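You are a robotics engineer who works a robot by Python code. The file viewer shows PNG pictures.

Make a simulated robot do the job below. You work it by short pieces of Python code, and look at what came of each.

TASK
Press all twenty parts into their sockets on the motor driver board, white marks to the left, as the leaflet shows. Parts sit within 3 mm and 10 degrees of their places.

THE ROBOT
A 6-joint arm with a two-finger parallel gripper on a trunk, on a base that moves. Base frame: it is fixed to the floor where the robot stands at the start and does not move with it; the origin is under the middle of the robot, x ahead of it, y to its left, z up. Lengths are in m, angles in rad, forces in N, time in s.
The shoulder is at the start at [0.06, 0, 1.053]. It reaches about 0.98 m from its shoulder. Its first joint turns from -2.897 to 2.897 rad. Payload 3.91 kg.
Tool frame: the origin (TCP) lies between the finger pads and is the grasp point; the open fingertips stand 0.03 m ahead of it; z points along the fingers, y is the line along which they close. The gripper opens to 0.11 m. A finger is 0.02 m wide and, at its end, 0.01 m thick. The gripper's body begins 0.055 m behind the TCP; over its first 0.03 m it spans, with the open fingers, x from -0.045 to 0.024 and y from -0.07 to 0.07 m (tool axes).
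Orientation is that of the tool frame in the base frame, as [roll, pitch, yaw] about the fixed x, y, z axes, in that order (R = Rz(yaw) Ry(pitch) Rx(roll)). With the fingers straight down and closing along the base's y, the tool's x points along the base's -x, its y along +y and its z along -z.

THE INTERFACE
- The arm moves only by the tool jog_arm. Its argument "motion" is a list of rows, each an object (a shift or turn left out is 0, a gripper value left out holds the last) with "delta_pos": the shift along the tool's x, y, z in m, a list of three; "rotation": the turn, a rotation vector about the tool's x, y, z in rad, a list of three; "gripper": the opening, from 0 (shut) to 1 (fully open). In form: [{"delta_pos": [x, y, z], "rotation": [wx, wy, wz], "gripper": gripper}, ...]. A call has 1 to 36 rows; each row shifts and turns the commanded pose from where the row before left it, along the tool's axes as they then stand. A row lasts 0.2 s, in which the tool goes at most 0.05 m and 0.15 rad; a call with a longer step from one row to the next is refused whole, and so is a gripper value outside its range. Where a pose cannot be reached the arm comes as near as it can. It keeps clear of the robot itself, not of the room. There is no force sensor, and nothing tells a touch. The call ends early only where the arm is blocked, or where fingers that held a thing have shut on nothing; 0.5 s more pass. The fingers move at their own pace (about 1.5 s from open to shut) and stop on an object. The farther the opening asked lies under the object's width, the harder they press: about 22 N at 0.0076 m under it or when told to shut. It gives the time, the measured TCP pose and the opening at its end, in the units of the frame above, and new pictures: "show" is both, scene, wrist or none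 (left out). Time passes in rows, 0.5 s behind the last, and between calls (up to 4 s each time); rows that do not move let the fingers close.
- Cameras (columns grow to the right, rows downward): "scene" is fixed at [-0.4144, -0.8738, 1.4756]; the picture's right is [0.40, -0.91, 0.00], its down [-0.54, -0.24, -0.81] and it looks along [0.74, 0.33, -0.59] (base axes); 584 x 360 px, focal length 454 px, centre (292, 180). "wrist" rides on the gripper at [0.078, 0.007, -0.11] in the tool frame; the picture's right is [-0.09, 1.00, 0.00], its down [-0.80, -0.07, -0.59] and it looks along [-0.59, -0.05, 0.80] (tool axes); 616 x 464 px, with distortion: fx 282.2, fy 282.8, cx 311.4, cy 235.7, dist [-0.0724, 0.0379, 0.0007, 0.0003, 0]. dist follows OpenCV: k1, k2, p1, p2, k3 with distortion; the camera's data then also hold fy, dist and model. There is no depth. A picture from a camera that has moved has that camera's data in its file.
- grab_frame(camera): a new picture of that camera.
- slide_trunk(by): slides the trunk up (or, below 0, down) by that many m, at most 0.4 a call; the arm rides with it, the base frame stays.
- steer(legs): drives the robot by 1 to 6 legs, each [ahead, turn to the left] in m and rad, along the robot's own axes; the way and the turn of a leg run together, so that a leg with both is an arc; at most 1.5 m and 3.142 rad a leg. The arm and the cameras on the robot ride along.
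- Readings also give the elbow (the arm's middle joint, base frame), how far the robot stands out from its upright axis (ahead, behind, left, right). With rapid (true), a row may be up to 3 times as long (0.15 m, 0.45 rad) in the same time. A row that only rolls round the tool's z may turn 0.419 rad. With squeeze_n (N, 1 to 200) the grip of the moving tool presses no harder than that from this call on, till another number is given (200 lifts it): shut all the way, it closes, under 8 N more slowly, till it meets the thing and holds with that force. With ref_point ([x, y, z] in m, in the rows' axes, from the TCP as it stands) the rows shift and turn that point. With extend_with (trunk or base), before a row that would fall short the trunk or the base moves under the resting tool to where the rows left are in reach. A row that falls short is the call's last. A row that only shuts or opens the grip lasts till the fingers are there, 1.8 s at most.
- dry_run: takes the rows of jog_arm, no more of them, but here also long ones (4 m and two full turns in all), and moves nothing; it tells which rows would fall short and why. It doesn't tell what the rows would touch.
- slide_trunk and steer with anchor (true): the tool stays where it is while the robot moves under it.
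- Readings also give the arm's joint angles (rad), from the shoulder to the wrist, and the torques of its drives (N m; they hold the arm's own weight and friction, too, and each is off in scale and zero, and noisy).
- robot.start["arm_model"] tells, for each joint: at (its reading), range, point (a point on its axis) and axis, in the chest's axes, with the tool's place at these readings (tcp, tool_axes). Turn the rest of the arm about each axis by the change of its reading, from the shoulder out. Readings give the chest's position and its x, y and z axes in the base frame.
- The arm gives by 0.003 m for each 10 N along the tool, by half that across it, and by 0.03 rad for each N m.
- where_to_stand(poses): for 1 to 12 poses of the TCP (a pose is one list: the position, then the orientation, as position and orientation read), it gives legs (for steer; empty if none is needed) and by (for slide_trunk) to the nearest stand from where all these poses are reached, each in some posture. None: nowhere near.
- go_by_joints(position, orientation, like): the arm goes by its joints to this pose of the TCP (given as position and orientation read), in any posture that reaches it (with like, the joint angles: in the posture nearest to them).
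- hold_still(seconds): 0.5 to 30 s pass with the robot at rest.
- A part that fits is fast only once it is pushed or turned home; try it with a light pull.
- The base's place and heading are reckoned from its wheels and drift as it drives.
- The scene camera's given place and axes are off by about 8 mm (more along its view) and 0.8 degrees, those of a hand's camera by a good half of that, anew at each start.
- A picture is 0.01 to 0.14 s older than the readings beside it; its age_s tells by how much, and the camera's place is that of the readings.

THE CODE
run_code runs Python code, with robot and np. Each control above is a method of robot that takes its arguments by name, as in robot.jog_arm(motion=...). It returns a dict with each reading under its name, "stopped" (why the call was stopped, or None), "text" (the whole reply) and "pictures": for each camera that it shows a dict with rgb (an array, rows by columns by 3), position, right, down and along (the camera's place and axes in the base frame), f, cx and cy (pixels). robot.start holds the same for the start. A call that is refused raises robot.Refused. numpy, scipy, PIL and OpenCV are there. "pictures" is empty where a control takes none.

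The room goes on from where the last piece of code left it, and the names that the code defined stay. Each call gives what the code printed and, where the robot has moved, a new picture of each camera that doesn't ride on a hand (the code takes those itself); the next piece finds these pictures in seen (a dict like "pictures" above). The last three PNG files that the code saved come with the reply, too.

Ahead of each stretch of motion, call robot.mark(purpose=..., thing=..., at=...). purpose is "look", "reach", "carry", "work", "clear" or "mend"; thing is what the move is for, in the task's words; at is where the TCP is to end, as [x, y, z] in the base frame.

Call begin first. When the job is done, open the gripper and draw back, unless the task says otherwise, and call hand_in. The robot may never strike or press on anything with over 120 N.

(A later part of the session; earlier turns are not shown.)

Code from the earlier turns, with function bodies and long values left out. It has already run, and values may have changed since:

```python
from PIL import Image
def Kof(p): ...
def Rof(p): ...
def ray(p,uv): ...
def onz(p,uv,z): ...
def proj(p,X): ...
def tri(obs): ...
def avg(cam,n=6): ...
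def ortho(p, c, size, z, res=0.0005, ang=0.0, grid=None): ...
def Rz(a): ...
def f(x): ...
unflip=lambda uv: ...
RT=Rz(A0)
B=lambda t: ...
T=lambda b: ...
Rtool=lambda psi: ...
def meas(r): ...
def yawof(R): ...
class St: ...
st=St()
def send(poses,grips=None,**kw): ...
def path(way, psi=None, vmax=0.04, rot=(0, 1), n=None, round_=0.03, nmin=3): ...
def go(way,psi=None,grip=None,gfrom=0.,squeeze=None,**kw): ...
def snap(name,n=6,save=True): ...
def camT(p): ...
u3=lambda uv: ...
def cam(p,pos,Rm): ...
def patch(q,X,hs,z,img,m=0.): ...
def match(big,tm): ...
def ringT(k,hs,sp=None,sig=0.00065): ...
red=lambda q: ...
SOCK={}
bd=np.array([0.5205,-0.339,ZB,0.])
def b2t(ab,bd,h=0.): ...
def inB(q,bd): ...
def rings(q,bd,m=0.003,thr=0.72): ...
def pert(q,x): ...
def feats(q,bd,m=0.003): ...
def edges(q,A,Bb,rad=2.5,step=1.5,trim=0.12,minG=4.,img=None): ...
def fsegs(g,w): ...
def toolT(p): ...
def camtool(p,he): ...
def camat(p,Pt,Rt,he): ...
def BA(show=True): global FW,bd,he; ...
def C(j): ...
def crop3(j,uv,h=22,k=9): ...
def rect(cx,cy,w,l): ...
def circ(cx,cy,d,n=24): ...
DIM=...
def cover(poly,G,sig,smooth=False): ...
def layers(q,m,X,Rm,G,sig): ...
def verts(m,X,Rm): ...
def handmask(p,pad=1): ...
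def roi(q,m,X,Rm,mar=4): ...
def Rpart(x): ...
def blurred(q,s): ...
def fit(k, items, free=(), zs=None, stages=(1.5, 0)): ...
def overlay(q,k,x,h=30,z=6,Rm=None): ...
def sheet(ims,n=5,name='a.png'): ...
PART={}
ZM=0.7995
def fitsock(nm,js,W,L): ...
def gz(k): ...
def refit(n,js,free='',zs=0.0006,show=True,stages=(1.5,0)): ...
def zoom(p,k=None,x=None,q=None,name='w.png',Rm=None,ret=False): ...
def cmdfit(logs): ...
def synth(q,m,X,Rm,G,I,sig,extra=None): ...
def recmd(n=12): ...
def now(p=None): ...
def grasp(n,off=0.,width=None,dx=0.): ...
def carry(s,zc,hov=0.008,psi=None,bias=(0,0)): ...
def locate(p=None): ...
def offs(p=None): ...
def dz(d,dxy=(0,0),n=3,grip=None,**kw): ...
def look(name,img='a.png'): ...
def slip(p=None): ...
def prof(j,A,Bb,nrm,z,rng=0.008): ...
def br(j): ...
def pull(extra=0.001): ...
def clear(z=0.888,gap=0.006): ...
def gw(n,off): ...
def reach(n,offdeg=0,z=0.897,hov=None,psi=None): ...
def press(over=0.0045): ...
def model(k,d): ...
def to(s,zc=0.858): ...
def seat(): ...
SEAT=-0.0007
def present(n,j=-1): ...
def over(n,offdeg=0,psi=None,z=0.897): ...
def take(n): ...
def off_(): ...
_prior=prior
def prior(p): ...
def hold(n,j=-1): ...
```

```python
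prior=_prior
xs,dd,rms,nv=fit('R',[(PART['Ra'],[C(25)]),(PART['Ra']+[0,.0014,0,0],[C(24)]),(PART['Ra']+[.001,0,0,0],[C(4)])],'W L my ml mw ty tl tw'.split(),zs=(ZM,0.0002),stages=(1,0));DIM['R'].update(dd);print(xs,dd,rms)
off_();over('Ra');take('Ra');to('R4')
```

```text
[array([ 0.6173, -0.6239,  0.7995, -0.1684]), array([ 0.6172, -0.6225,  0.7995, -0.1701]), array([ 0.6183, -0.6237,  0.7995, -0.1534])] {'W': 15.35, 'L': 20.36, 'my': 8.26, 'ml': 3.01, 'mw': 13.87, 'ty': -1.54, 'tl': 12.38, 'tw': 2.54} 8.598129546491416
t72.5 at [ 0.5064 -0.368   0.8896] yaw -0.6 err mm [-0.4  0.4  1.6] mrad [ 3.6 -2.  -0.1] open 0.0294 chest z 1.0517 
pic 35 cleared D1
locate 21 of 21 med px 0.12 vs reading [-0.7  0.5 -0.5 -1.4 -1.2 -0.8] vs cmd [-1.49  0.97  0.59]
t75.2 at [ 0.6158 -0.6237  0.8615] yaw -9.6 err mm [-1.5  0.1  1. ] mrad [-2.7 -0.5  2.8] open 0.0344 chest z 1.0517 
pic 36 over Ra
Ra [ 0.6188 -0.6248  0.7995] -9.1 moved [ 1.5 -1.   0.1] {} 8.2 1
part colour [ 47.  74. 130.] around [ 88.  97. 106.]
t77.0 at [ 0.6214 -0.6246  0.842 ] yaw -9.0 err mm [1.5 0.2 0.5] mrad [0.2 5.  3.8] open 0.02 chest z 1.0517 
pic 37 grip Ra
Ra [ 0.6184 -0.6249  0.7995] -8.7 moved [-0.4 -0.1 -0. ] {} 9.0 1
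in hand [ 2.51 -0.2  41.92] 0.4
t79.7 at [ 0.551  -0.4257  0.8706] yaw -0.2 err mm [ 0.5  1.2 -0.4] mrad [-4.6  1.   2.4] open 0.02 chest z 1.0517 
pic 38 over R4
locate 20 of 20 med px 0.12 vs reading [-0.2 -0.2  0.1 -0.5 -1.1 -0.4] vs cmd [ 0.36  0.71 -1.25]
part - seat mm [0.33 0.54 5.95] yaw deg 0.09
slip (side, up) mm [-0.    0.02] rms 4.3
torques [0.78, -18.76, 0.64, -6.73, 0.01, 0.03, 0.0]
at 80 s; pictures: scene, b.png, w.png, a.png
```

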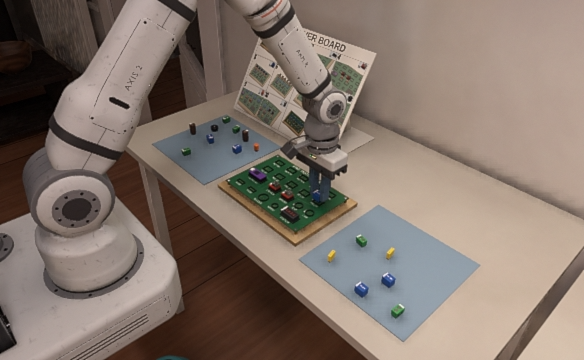

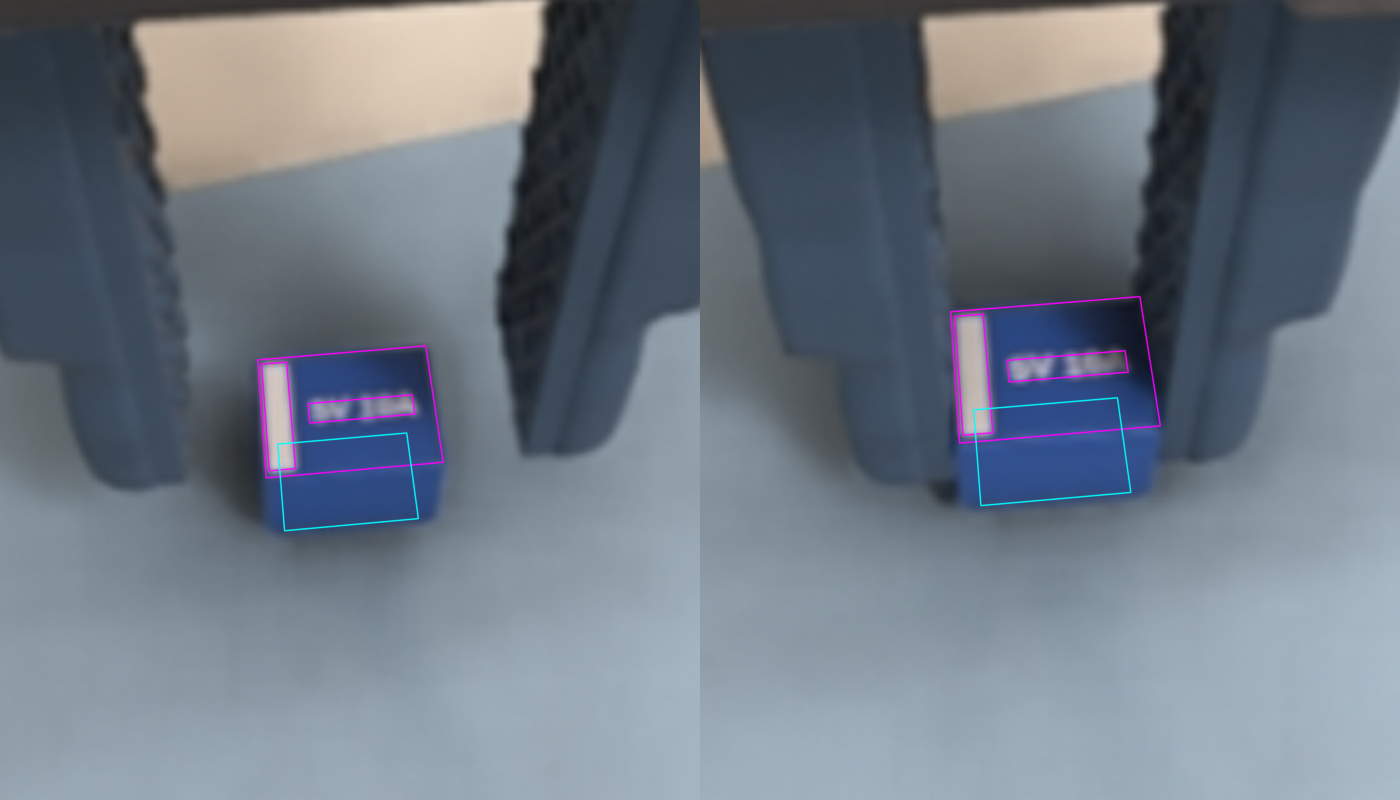

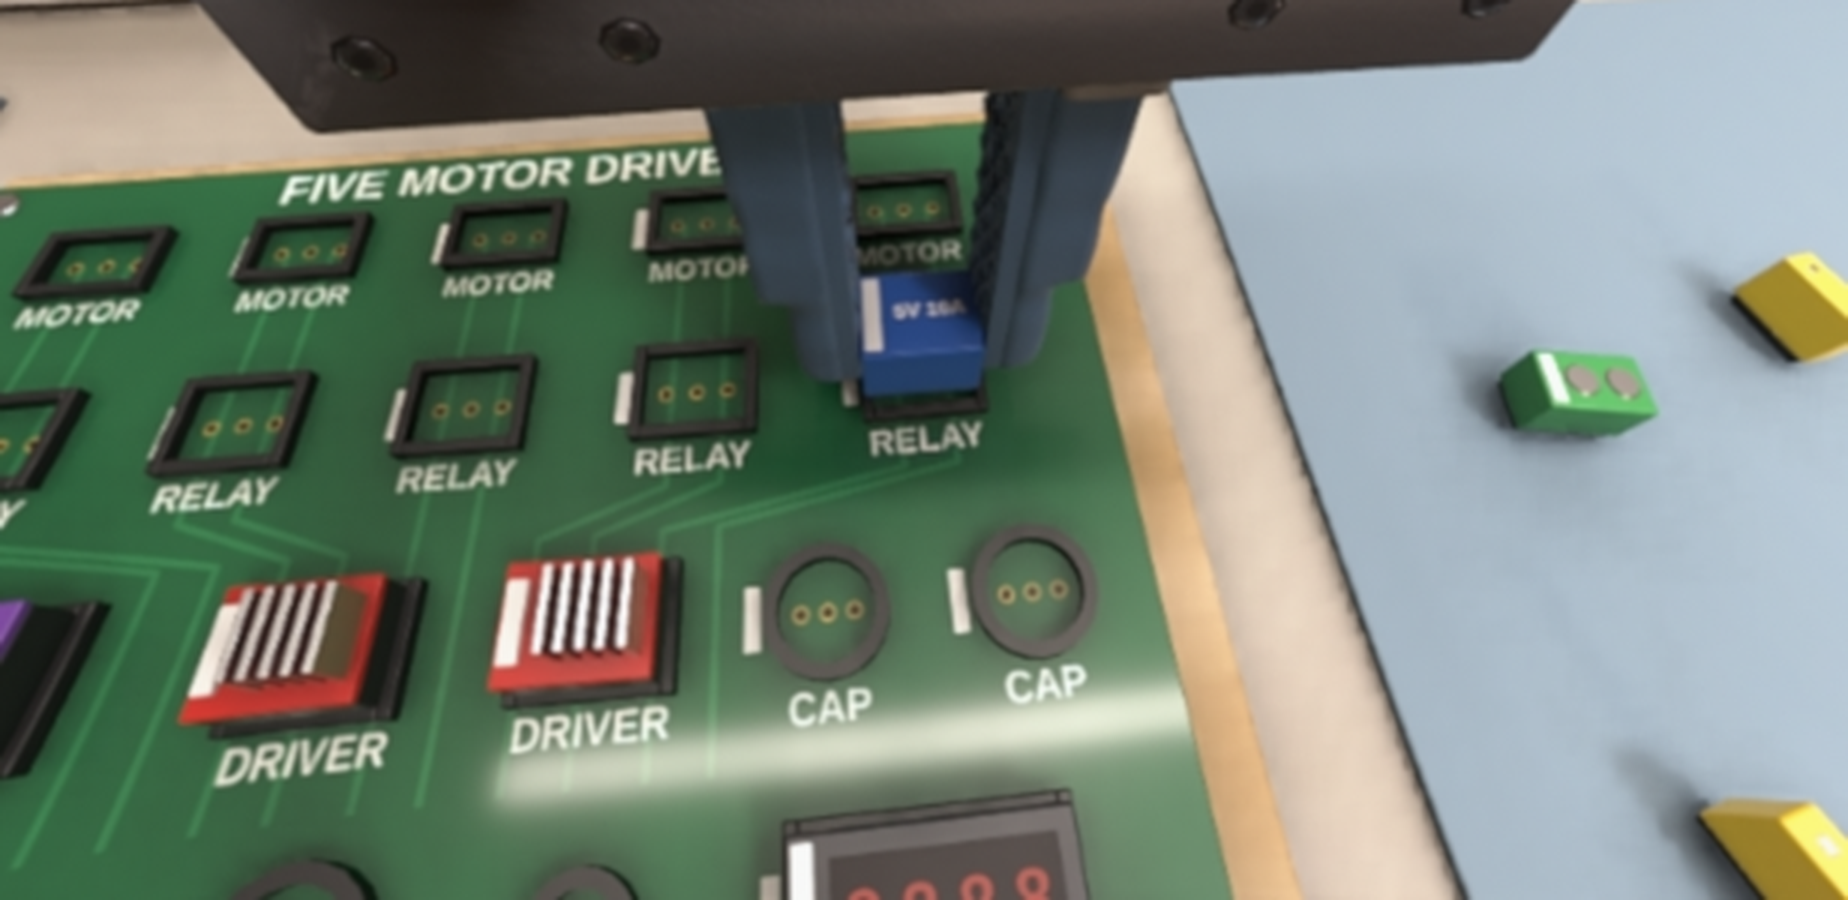

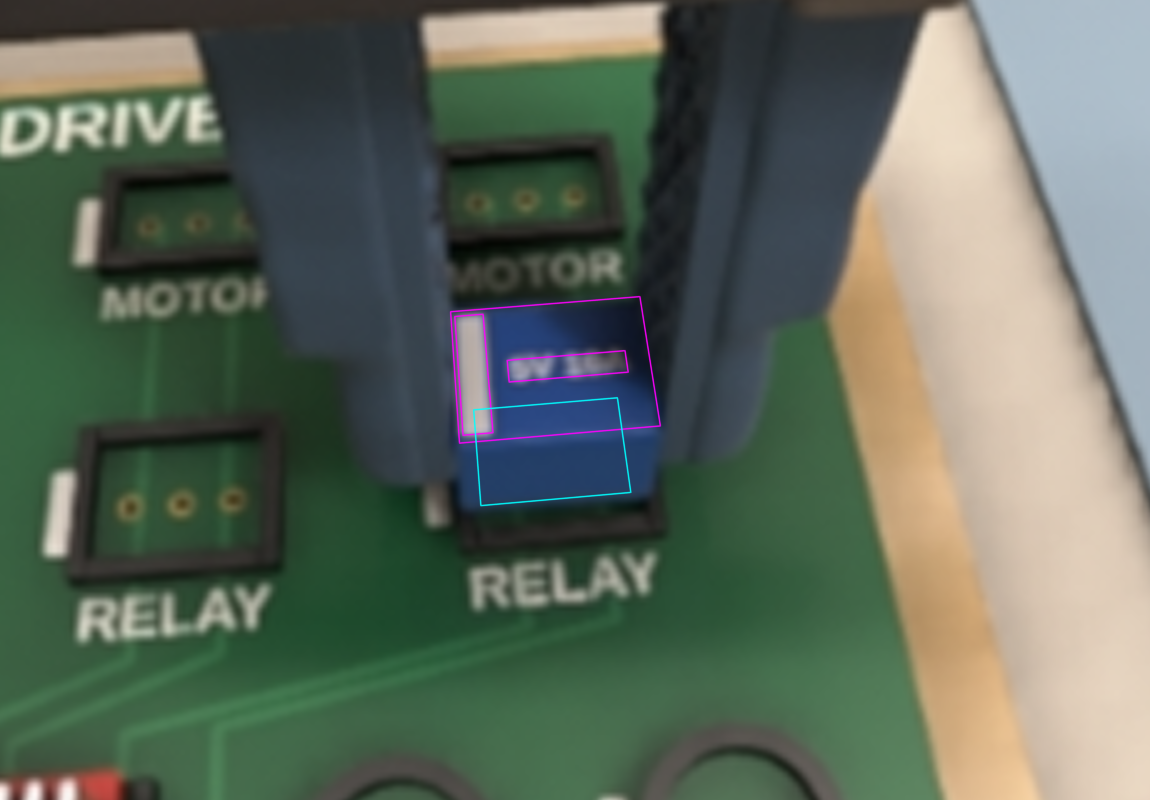

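```python
def grasp(n,off=0.,width=None):
    k=n[0];x=PART[n];Pt,Rt=now();dy=0 if k in'BS' else (x[3]+off-yawof(RT@Rt)+np.pi)%(2*np.pi)-np.pi
    if k=='K': dy=0
    c=T(st.P);d=np.array([x[0],x[1],gz(k)])-(0.3*Pt+0.7*c);d[2]=gz(k)-c[2]
    assert np.linalg.norm(d[:2])<0.007 and abs(dy)<0.15,(d,dy)
    ps=path([c+d*[1,1,.4],c+d],st.psi+dy,n=4,rot=(0,.7),round_=0.005);st.psi+=dy
    return send(ps+[ps[-1]]*2,[None]*5+[0],squeeze_n=200)
assert seat()
off_();over('Rb');take('Rb');to('R3',0.86)
```

```text
part - seat mm [0.33 0.54 5.95] yaw deg 0.09
t80.8 at [ 0.5522 -0.4265  0.8637] yaw -0.2 err mm [2.1 0.9 3.8] mrad [-2.6  1.   2.4] open 0.02 chest z 1.0523 
torques [0.99, -13.19, 0.8, -4.26, -0.41, 0.24, 0.09]
pic 39 press R4
locate 20 of 20 med px 0.15 vs reading [-1.2 -0.3 -0.1 -1.  -1.6 -0.5] vs cmd [1.03 0.38 3.47]
part - seat mm [ 0.7  -0.28 -0.48] yaw deg 0.09
slip (side, up) mm [0.01 0.02] rms 4.3
t81.5 at [ 0.5522 -0.4265  0.8637] yaw -0.2 err mm [ 2.1  0.9 -0.8] mrad [-2.6  1.   2.4] open 0.02 chest z 1.0517 
torques [1.35, -18.18, 0.73, -5.98, -0.48, 0.25, 0.07]
pic 40 pull R4
locate 20 of 20 med px 0.14 vs reading [-1.1 -0.4 -0.1 -1.1 -1.  -0.7] vs cmd [ 1.06  0.38 -1.19]
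part - seat mm [ 0.69 -0.27 -0.47] yaw deg 0.08
FAST rise 0.01 mm j2 change 0.58
slip (side, up) mm [0.01 0.02] rms 4.3
t82.7 at [ 0.5509 -0.4286  0.8881] yaw -0.2 err mm [ 0.7 -1.2  0.1] mrad [-2.6 -1.   2.4] open 0.0258 chest z 1.0518 
pic 41 cleared R4
locate 19 of 19 med px 0.12 vs reading [-0.9 -0.4 -0.1 -0.8 -0.8 -0.6] vs cmd [-0.63 -1.16 -0.95]
t85.1 at [ 0.492  -0.6752  0.8589] yaw -3.4 err mm [ 2.4 -2.1 -1.6] mrad [ 1.4 -3.1  3.1] open 0.0339 chest z 1.0518 
pic 42 over Rb
Rb [ 0.4923 -0.6736  0.7995] -3.9 moved [ 2.7 -0.5  0.1] {} 7.9 1
part colour [ 53.  83. 147.] around [ 98. 109. 119.]
t86.9 at [ 0.4914 -0.6744  0.8399] yaw -3.9 err mm [-0.2 -1.3 -1.6] mrad [ 1.4 -3.1  3.8] open 0.0199 chest z 1.0518 
pic 43 grip Rb
Rb [ 0.4903 -0.6745  0.7995] -3.2 moved [-2.  -0.1 -0. ] {} 9.6 1
in hand [ 1.12 -0.26 41.03] 0.66
t90.1 at [ 0.5504 -0.3832  0.8697] yaw -1.0 err mm [ 1.3 -0.4 -0.4] mrad [-2.6  1.  -7. ] open 0.0199 chest z 1.0518 
pic 44 over R3
locate 18 of 18 med px 0.09 vs reading [-0.   0.4 -0.3 -1.  -0.2  0.2] vs cmd [ 0.84  0.31 -0.3 ]
part - seat mm [0.8  0.18 6.9 ] yaw deg -0.34
slip (side, up) mm [-0.01  0.09] rms 6.6
torques [0.17, -18.38, 0.87, -7.16, -0.07, 0.07, 0.07]
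at 90 s; pictures: scene, b.png, w.png, a.png
```

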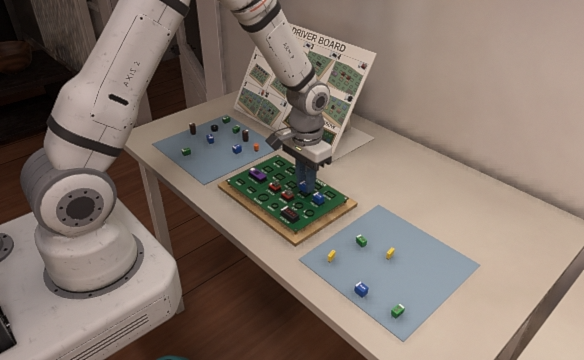

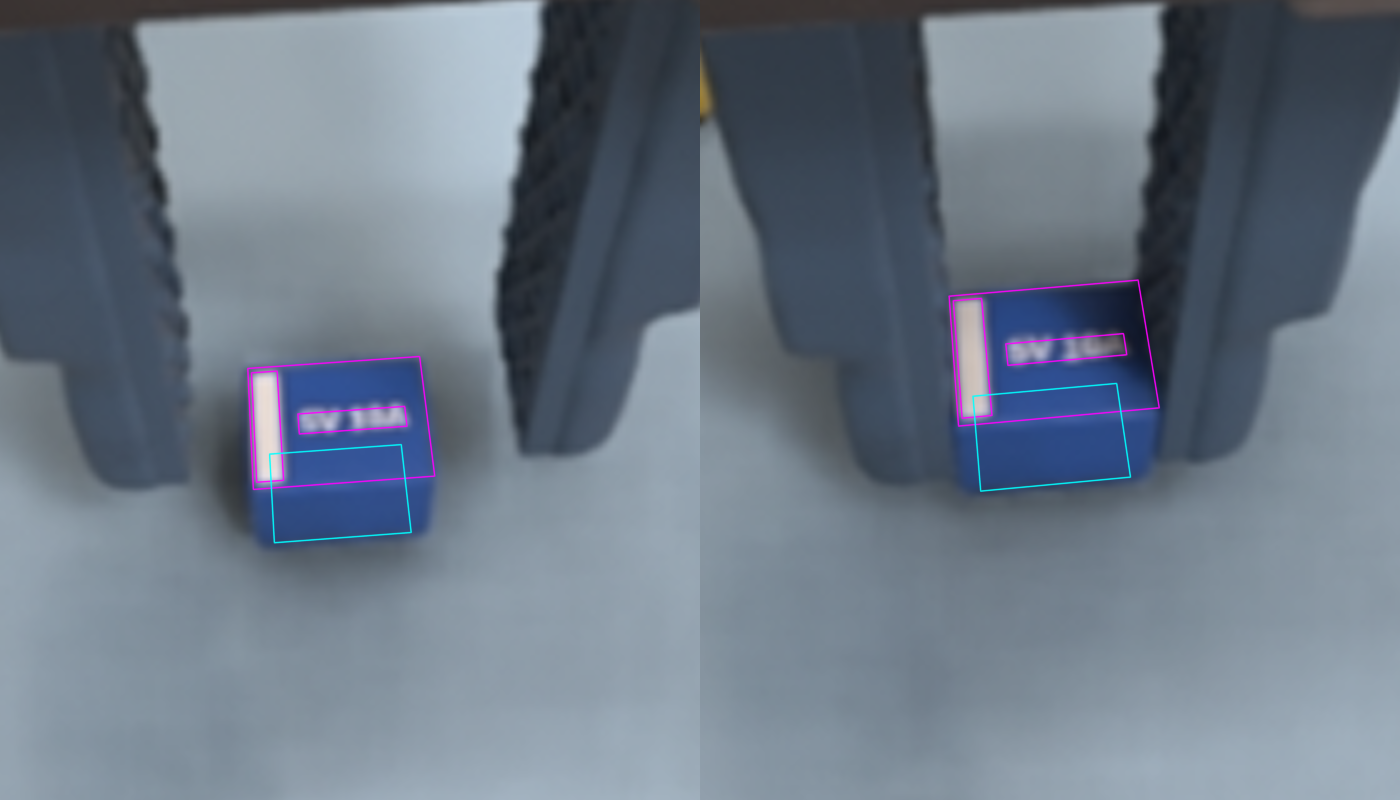

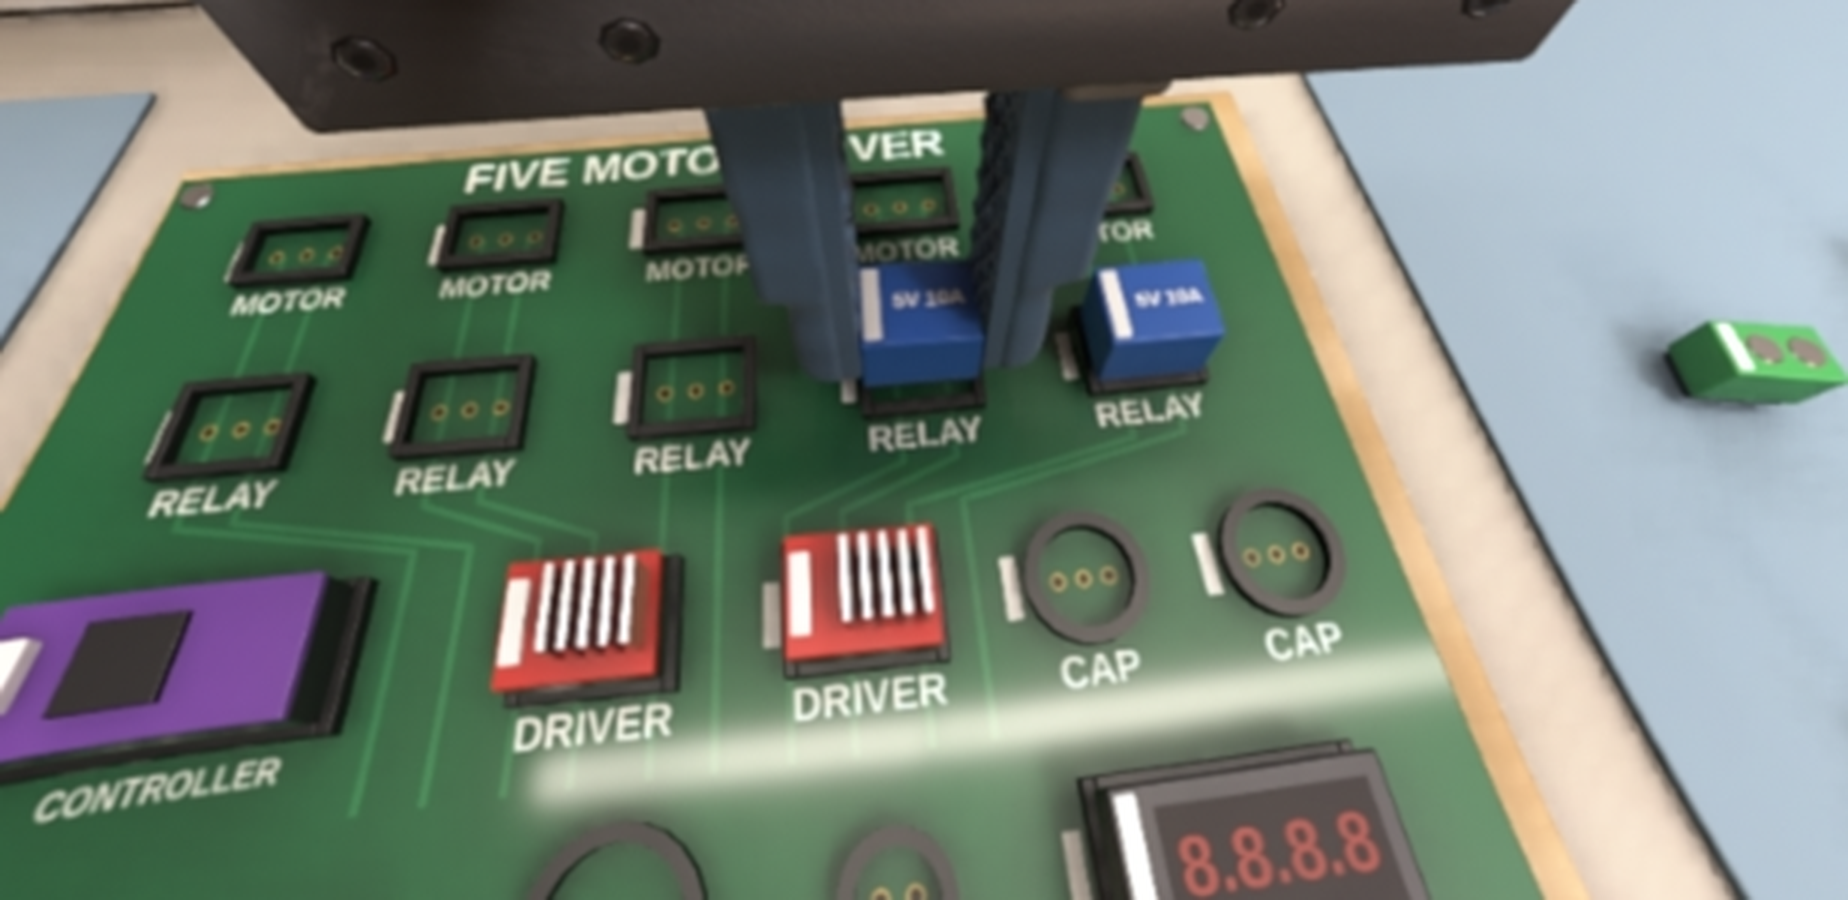

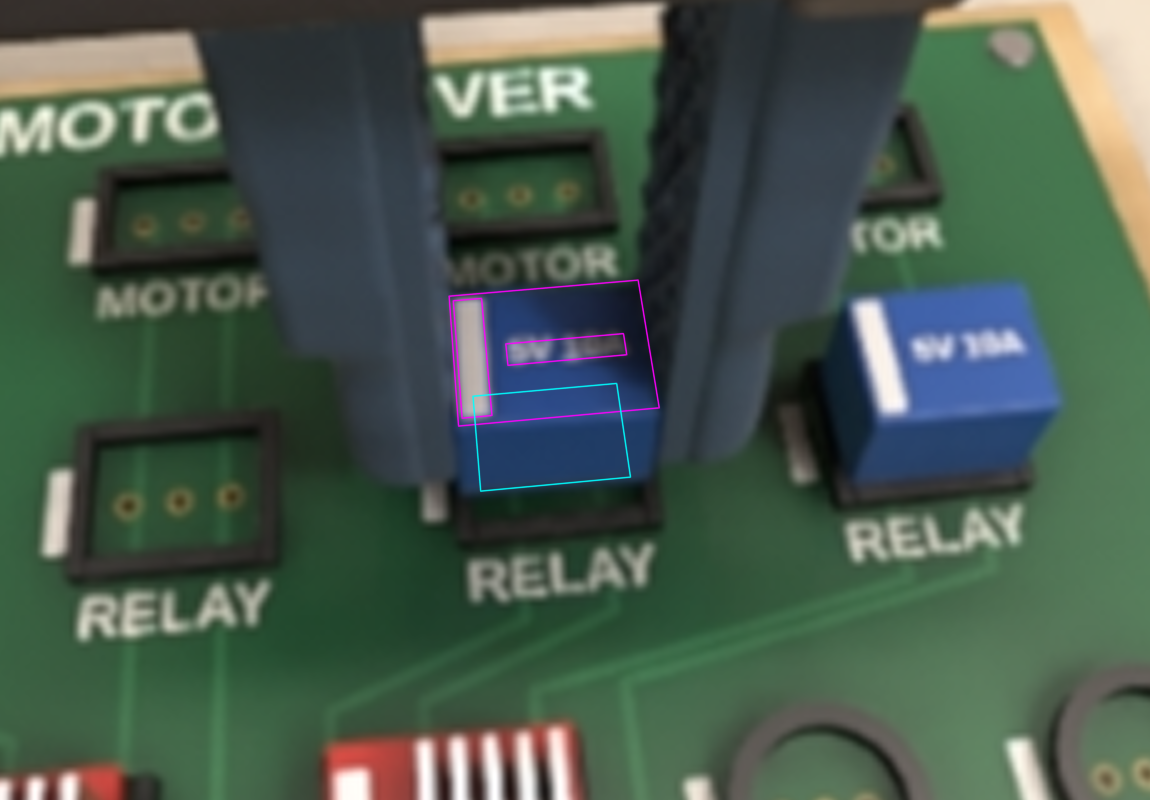

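```python
def Fz(r=None):
    r=st.last if r is None else r;d=np.array(r['joint torques'])-st.free
    ax=np.array(r['chest axes'][0]);sh=np.array(r['chest position'])+0.06*ax;el=np.array(r['elbow']);c=np.array(r['position'])-[0,0,0.035]
    rad=(c-sh)*[1,1,0];rad/=np.linalg.norm(rad)
    A=np.array([[(c-sh)@rad,(sh-c)[2],1],[(c-el)@rad,(el-c)[2],1],[0,0.24,1],[0,0,0.5]]);return np.linalg.lstsq(A,[d[1],d[3],d[5],0],rcond=None)[0][0]
def seat():
    h=st.pics[-1];f0=(h['tP']-T(h['cP']))[2]
    e,ya=press();print('press force %.1f N'%Fz())
    if e[2]>0.0006 or np.linalg.norm(e[:2])>0.0015: print('NOT DOWN');return False
    e2,_=pull(0.0010-f0);print('pull force %.1f N'%-Fz())
    if e2[2]-e[2]<0.0003 and -Fz()<1.8:
        dz(0.0008,n=1);e2,_=look('pull '+st.s);print('pull force %.1f N'%-Fz())
    ok=e2[2]-e[2]<0.0003 and -Fz()>=1.8;print('FAST' if ok else 'LOOSE','rise %.2f mm'%((e2[2]-e[2])*1000));return ok
for l in st.log:
    if not l.get('contact'): fr=l['r']['joint torques']
    else:
        keep=st.free;st.free=fr;print('%.1f:%.1f'%(l['r']['time'],Fz(l['r'])),end='  ');st.free=keep
print()
ok=seat()
```

```text
27.4:6.8  28.2:19.9  29.4:-0.5  31.2:30.2  32.1:-0.6  32.5:-1.0  34.1:0.1  34.8:9.7  35.6:-6.9  46.9:17.4  47.6:-4.8  57.9:10.8  58.7:-3.9  70.3:13.6  71.0:-4.4  80.8:11.3  81.5:0.8  
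part - seat mm [0.8  0.18 6.9 ] yaw deg -0.34
t91.5 at [ 0.5495 -0.3827  0.8615] yaw -1.0 err mm [1.2 0.3 3.5] mrad [-1.7 -6.  -6. ] open 0.0202 chest z 1.0531 
torques [-0.2, -13.72, 0.62, -3.85, -0.09, 0.48, 0.08]
pic 45 press R3
locate 22 of 22 med px 0.10 vs reading [-0.2 -0.1  0.5 -1.4  0.1 -0.5] vs cmd [ 1.14 -0.01  4.11]
part - seat mm [ 0.56 -0.31 -0.8 ] yaw deg -0.36
slip (side, up) mm [-0.01  0.42] rms 6.5
press force 9.0 N
t92.3 at [ 0.5496 -0.3827  0.8615] yaw -0.9 err mm [ 1.3  0.3 -2.1] mrad [-2.6 -2.  -5. ] open 0.0199 chest z 1.0512 
torques [1.65, -20.66, 0.54, -7.25, -0.28, 0.55, 0.05]
pic 46 pull R3
locate 21 of 21 med px 0.09 vs reading [ 0.1 -0.3  0.5 -0.6 -2.5 -0.9] vs cmd [ 1.23 -0.03 -1.5 ]
part - seat mm [ 0.57 -0.32 -0.8 ] yaw deg -0.34
pull force 5.9 N
FAST rise 0.00 mm
at 92 s; pictures: scene, a.png
```

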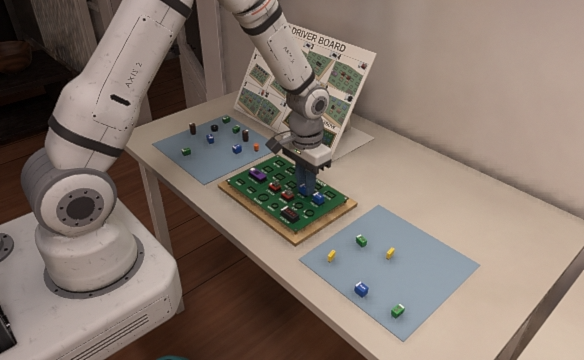

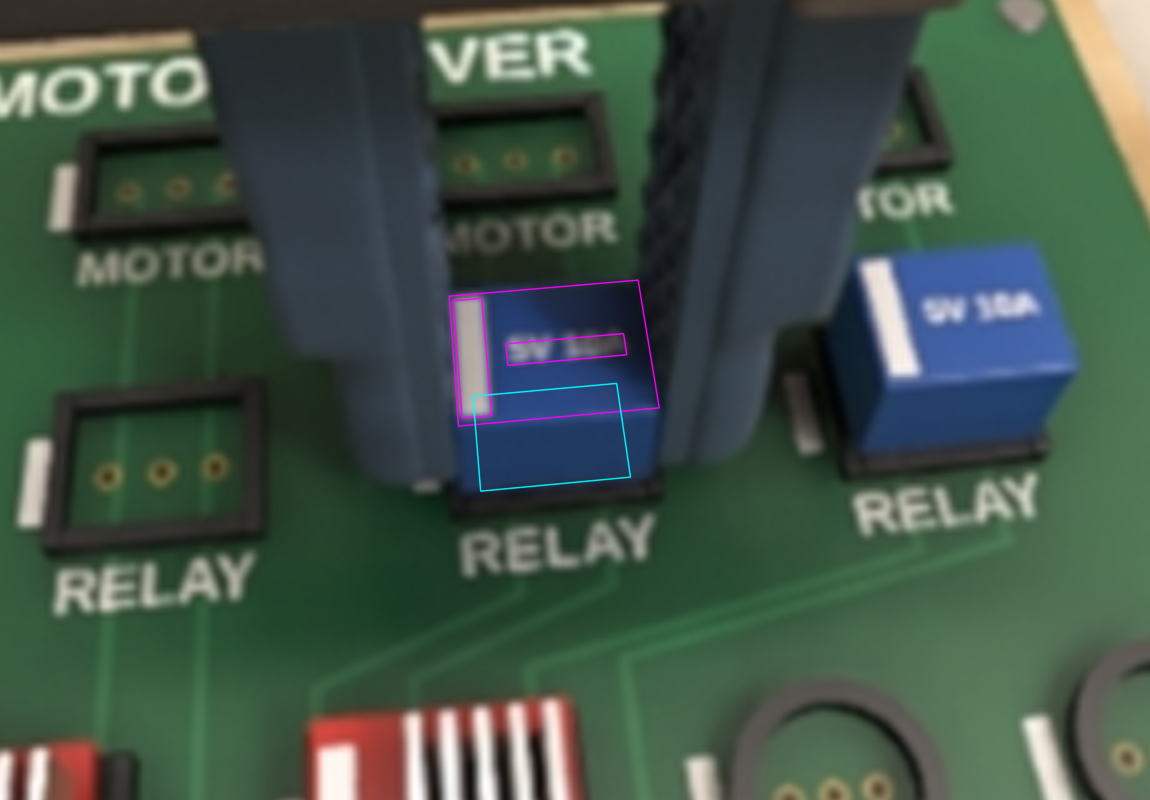

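```python
_press=press
def press(over=0.005): return _press(over)
off_();over('Rc');take('Rc');to('R2',0.86)
def onboard(s,js,show=True):
    x0=np.r_[b2t(SOCK[s],bd)[0]+[0,0,SEAT],bd[3]]
    xs,_,rms,nv=fit(s[0],[(x0,[C(j) for j in js if 'tP' in st.pics[j]])],[],stages=(0,));e=(xs[0]-x0)
    print(s,'off seat mm',(e[:3]*1000).round(2),'deg %.1f'%np.rad2deg(e[3]),'views',nv,'rms %.1f'%rms);return xs[0]
n_=len(st.pics)
for s in('R4','R3'): onboard(s,[47,n_-1])
```

```text
t93.7 at [ 0.548  -0.3843  0.8888] yaw -0.4 err mm [-0.3 -1.3  0.8] mrad [-0.6 -2.   3. ] open 0.0257 chest z 1.0529 
pic 47 cleared R3
locate 20 of 20 med px 0.11 vs reading [ 0.8  0.3 -0.7 -0.6 -0.3 -0.7] vs cmd [ 0.93 -0.9   0.29]
t96.6 at [ 0.4356 -0.6551  0.8608] yaw -0.9 err mm [ 1.6 -2.2  0.3] mrad [ 0.5 -3.   3.3] open 0.0341 chest z 1.0529 
pic 48 over Rc
Rc [ 0.436  -0.6541  0.7995] -0.8 moved [ 2.1 -1.2  0.2] {} 8.5 1
part colour [ 52.  81. 144.] around [103. 115. 125.]
t98.3 at [ 0.4364 -0.6539  0.8413] yaw -0.9 err mm [ 0.7 -0.3 -0.2] mrad [ 0.5 -3.   1.8] open 0.0198 chest z 1.0529 
pic 49 grip Rc
Rc [ 0.4361 -0.6541  0.7995] 0.1 moved [ 0.  -0.2 -0. ] {} 9.8 1
in hand [ 0.54 -0.24 42.3 ] 1.07
t101.7 at [ 0.5497 -0.3385  0.8698] yaw -0.9 err mm [ 1.2  0.3 -1.6] mrad [ 0.5 -3.   2.1] open 0.0198 chest z 1.0529 
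pic 50 over R2
locate 21 of 21 med px 0.13 vs reading [-0.4 -0.3 -0.2 -0.8 -0.7 -0.3] vs cmd [ 0.19  0.42 -1.42]
part - seat mm [0.32 0.42 5.78] yaw deg 0.09
slip (side, up) mm [-0.01  0.1 ] rms 6.5
torques [-0.03, -18.13, 0.64, -6.54, -0.04, 0.06, 0.08]
R4 off seat mm [-0.06 -0.12  1.08] deg -0.4 views 2 rms 7.5
R3 off seat mm [-0.26 -0.32  2.43] deg -0.3 views 2 rms 8.1
at 102 s; pictures: scene, b.png, w.png, a.png
```

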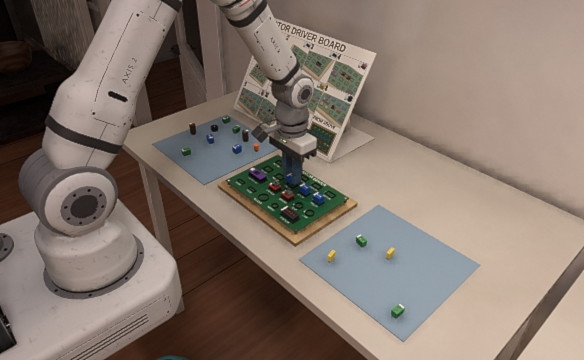

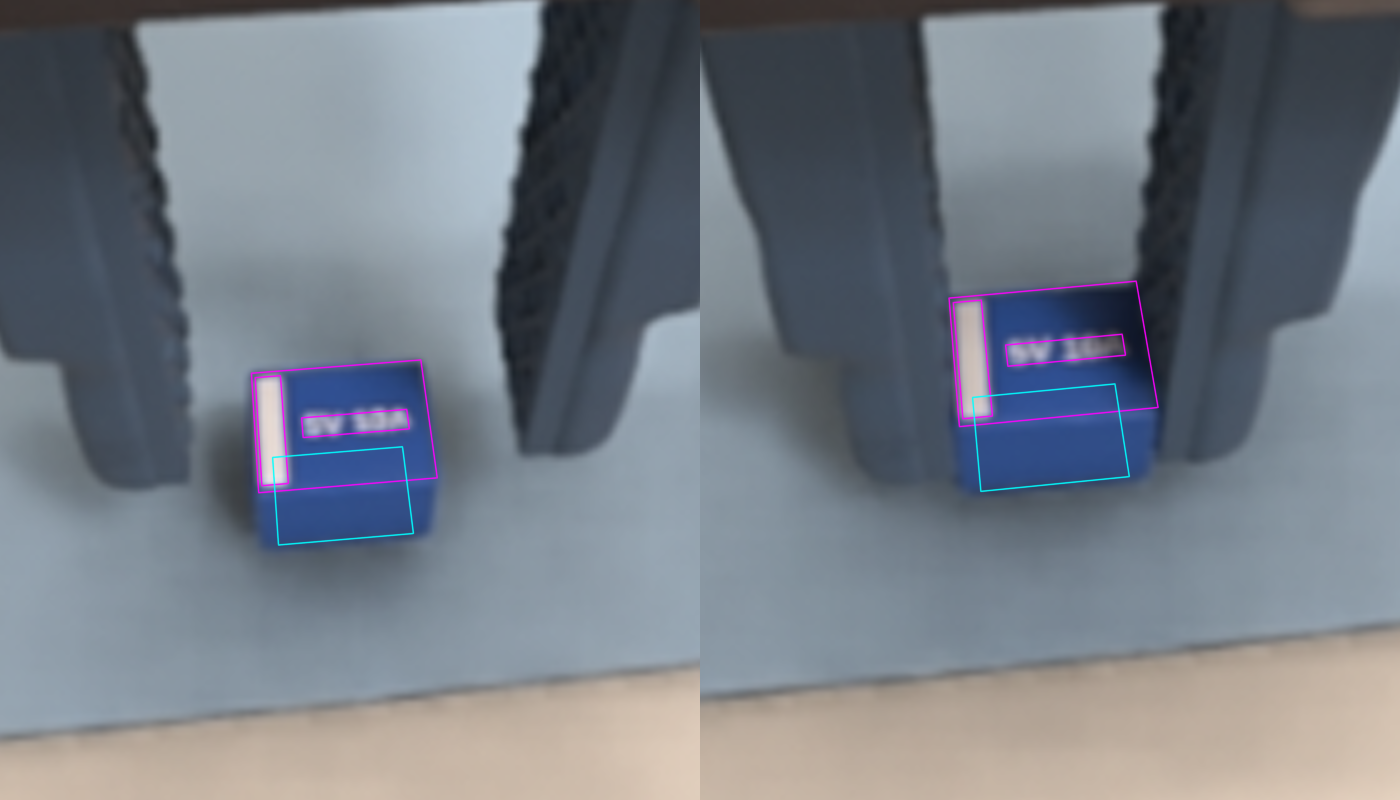

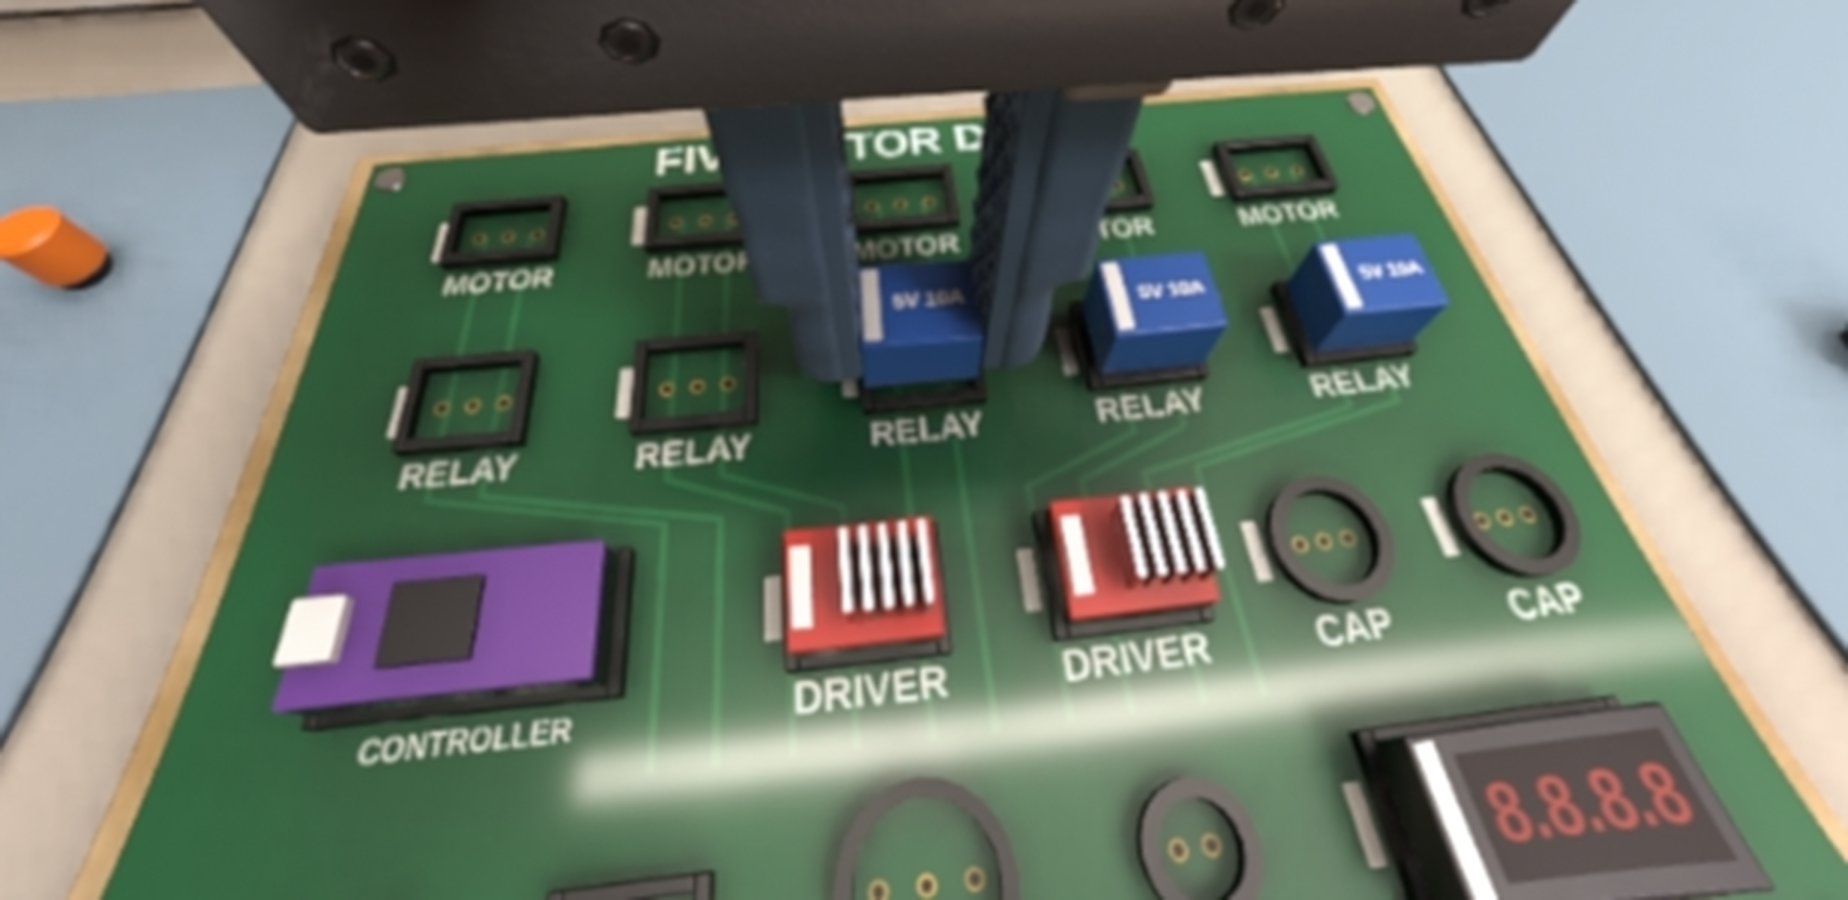

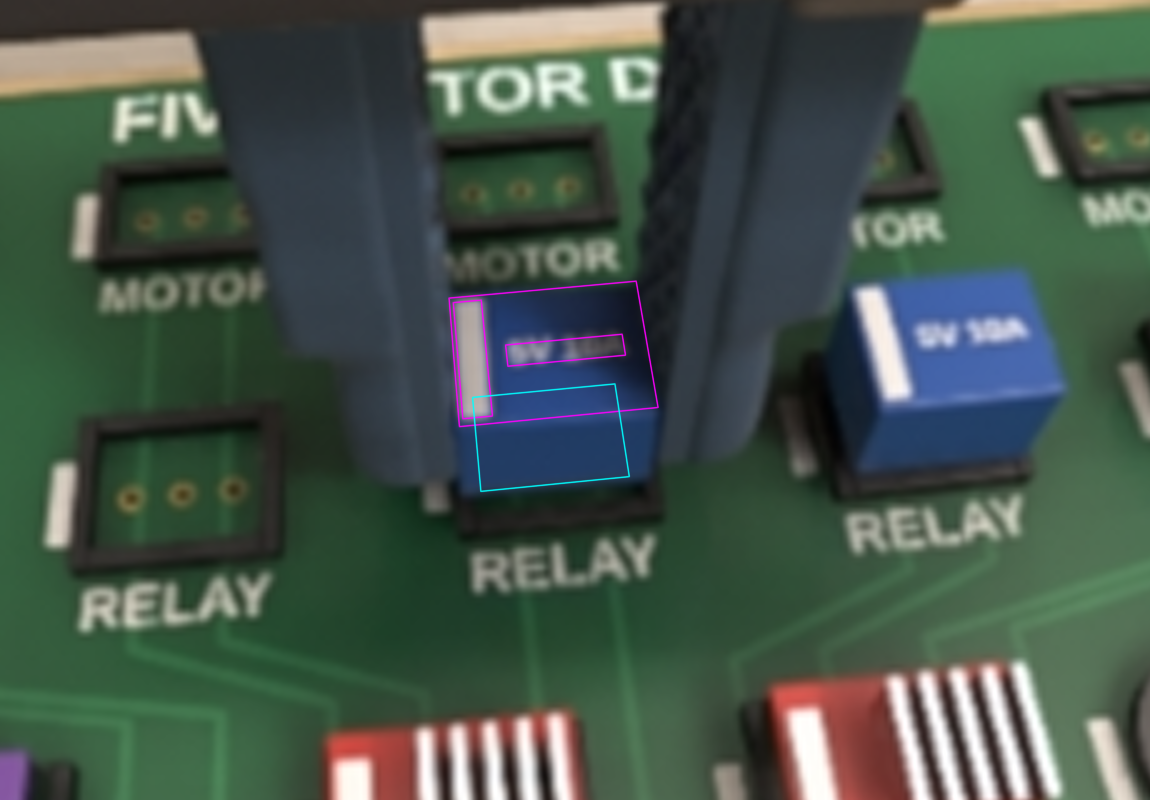

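```python
def topfit(s,j,z=0.0):
    x0=np.r_[b2t(SOCK[s],bd)[0]+[0,0,z],bd[3]]
    xs,_,rms,nv=fit(s[0],[(x0,[C(j)])],[],zs=(x0[2],0.00001),stages=(0,));e=(xs[0]-x0)
    q=C(j);v=x0[:3]+[0,0,DIM[s[0]]['H']/1000]-q['position']
    print(s,j,st.pics[j]['name'],(e[:3]*1000).round(2),'deg %.1f'%np.rad2deg(e[3]),'slope',(v[:2]/-v[2]).round(2),'rms %.1f'%rms);return xs[0]
ims=[]
for s,js in(('R4',[39,40,41,44,46,47,50]),('R3',[45,46,47,50])):
    for j in js: x=topfit(s,j);ims.append(overlay(C(j),'R',np.r_[b2t(SOCK[s],bd)[0],bd[3]],h=34,z=6))
sheet(ims,4)
```

```text
R4 39 press R4 [ 0.21 -0.25  0.  ] deg -0.5 slope [ 0.54 -0.06] rms 9.1
R4 40 pull R4 [ 0.23 -0.25  0.  ] deg -0.5 slope [ 0.54 -0.06] rms 9.3
R4 41 cleared R4 [ 0.25 -0.2   0.  ] deg -0.4 slope [ 0.47 -0.04] rms 8.3
R4 44 over R3 [ 0.18 -0.27  0.  ] deg -0.2 slope [ 0.53 -0.4 ] rms 7.5
R4 46 pull R3 [ 0.13 -0.28  0.  ] deg -0.3 slope [ 0.57 -0.42] rms 7.8
R4 47 cleared R3 [ 0.14 -0.26  0.  ] deg -0.6 slope [ 0.47 -0.34] rms 7.6
R4 50 over R2 [ 0.13 -0.35  0.  ] deg -0.1 slope [ 0.54 -0.72] rms 7.3
R3 45 press R3 [ 0.05 -0.23  0.  ] deg -1.1 slope [ 0.57 -0.07] rms 9.5
R3 46 pull R3 [ 0.08 -0.24  0.  ] deg -1.1 slope [ 0.57 -0.07] rms 9.6
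R3 47 cleared R3 [ 0.61 -0.35  0.  ] deg -0.5 slope [ 0.47 -0.05] rms 8.7
R3 50 over R2 [ 0.62 -0.89  0.  ] deg -0.1 slope [ 0.54 -0.39] rms 8.0
at 102 s; pictures: a.png
```

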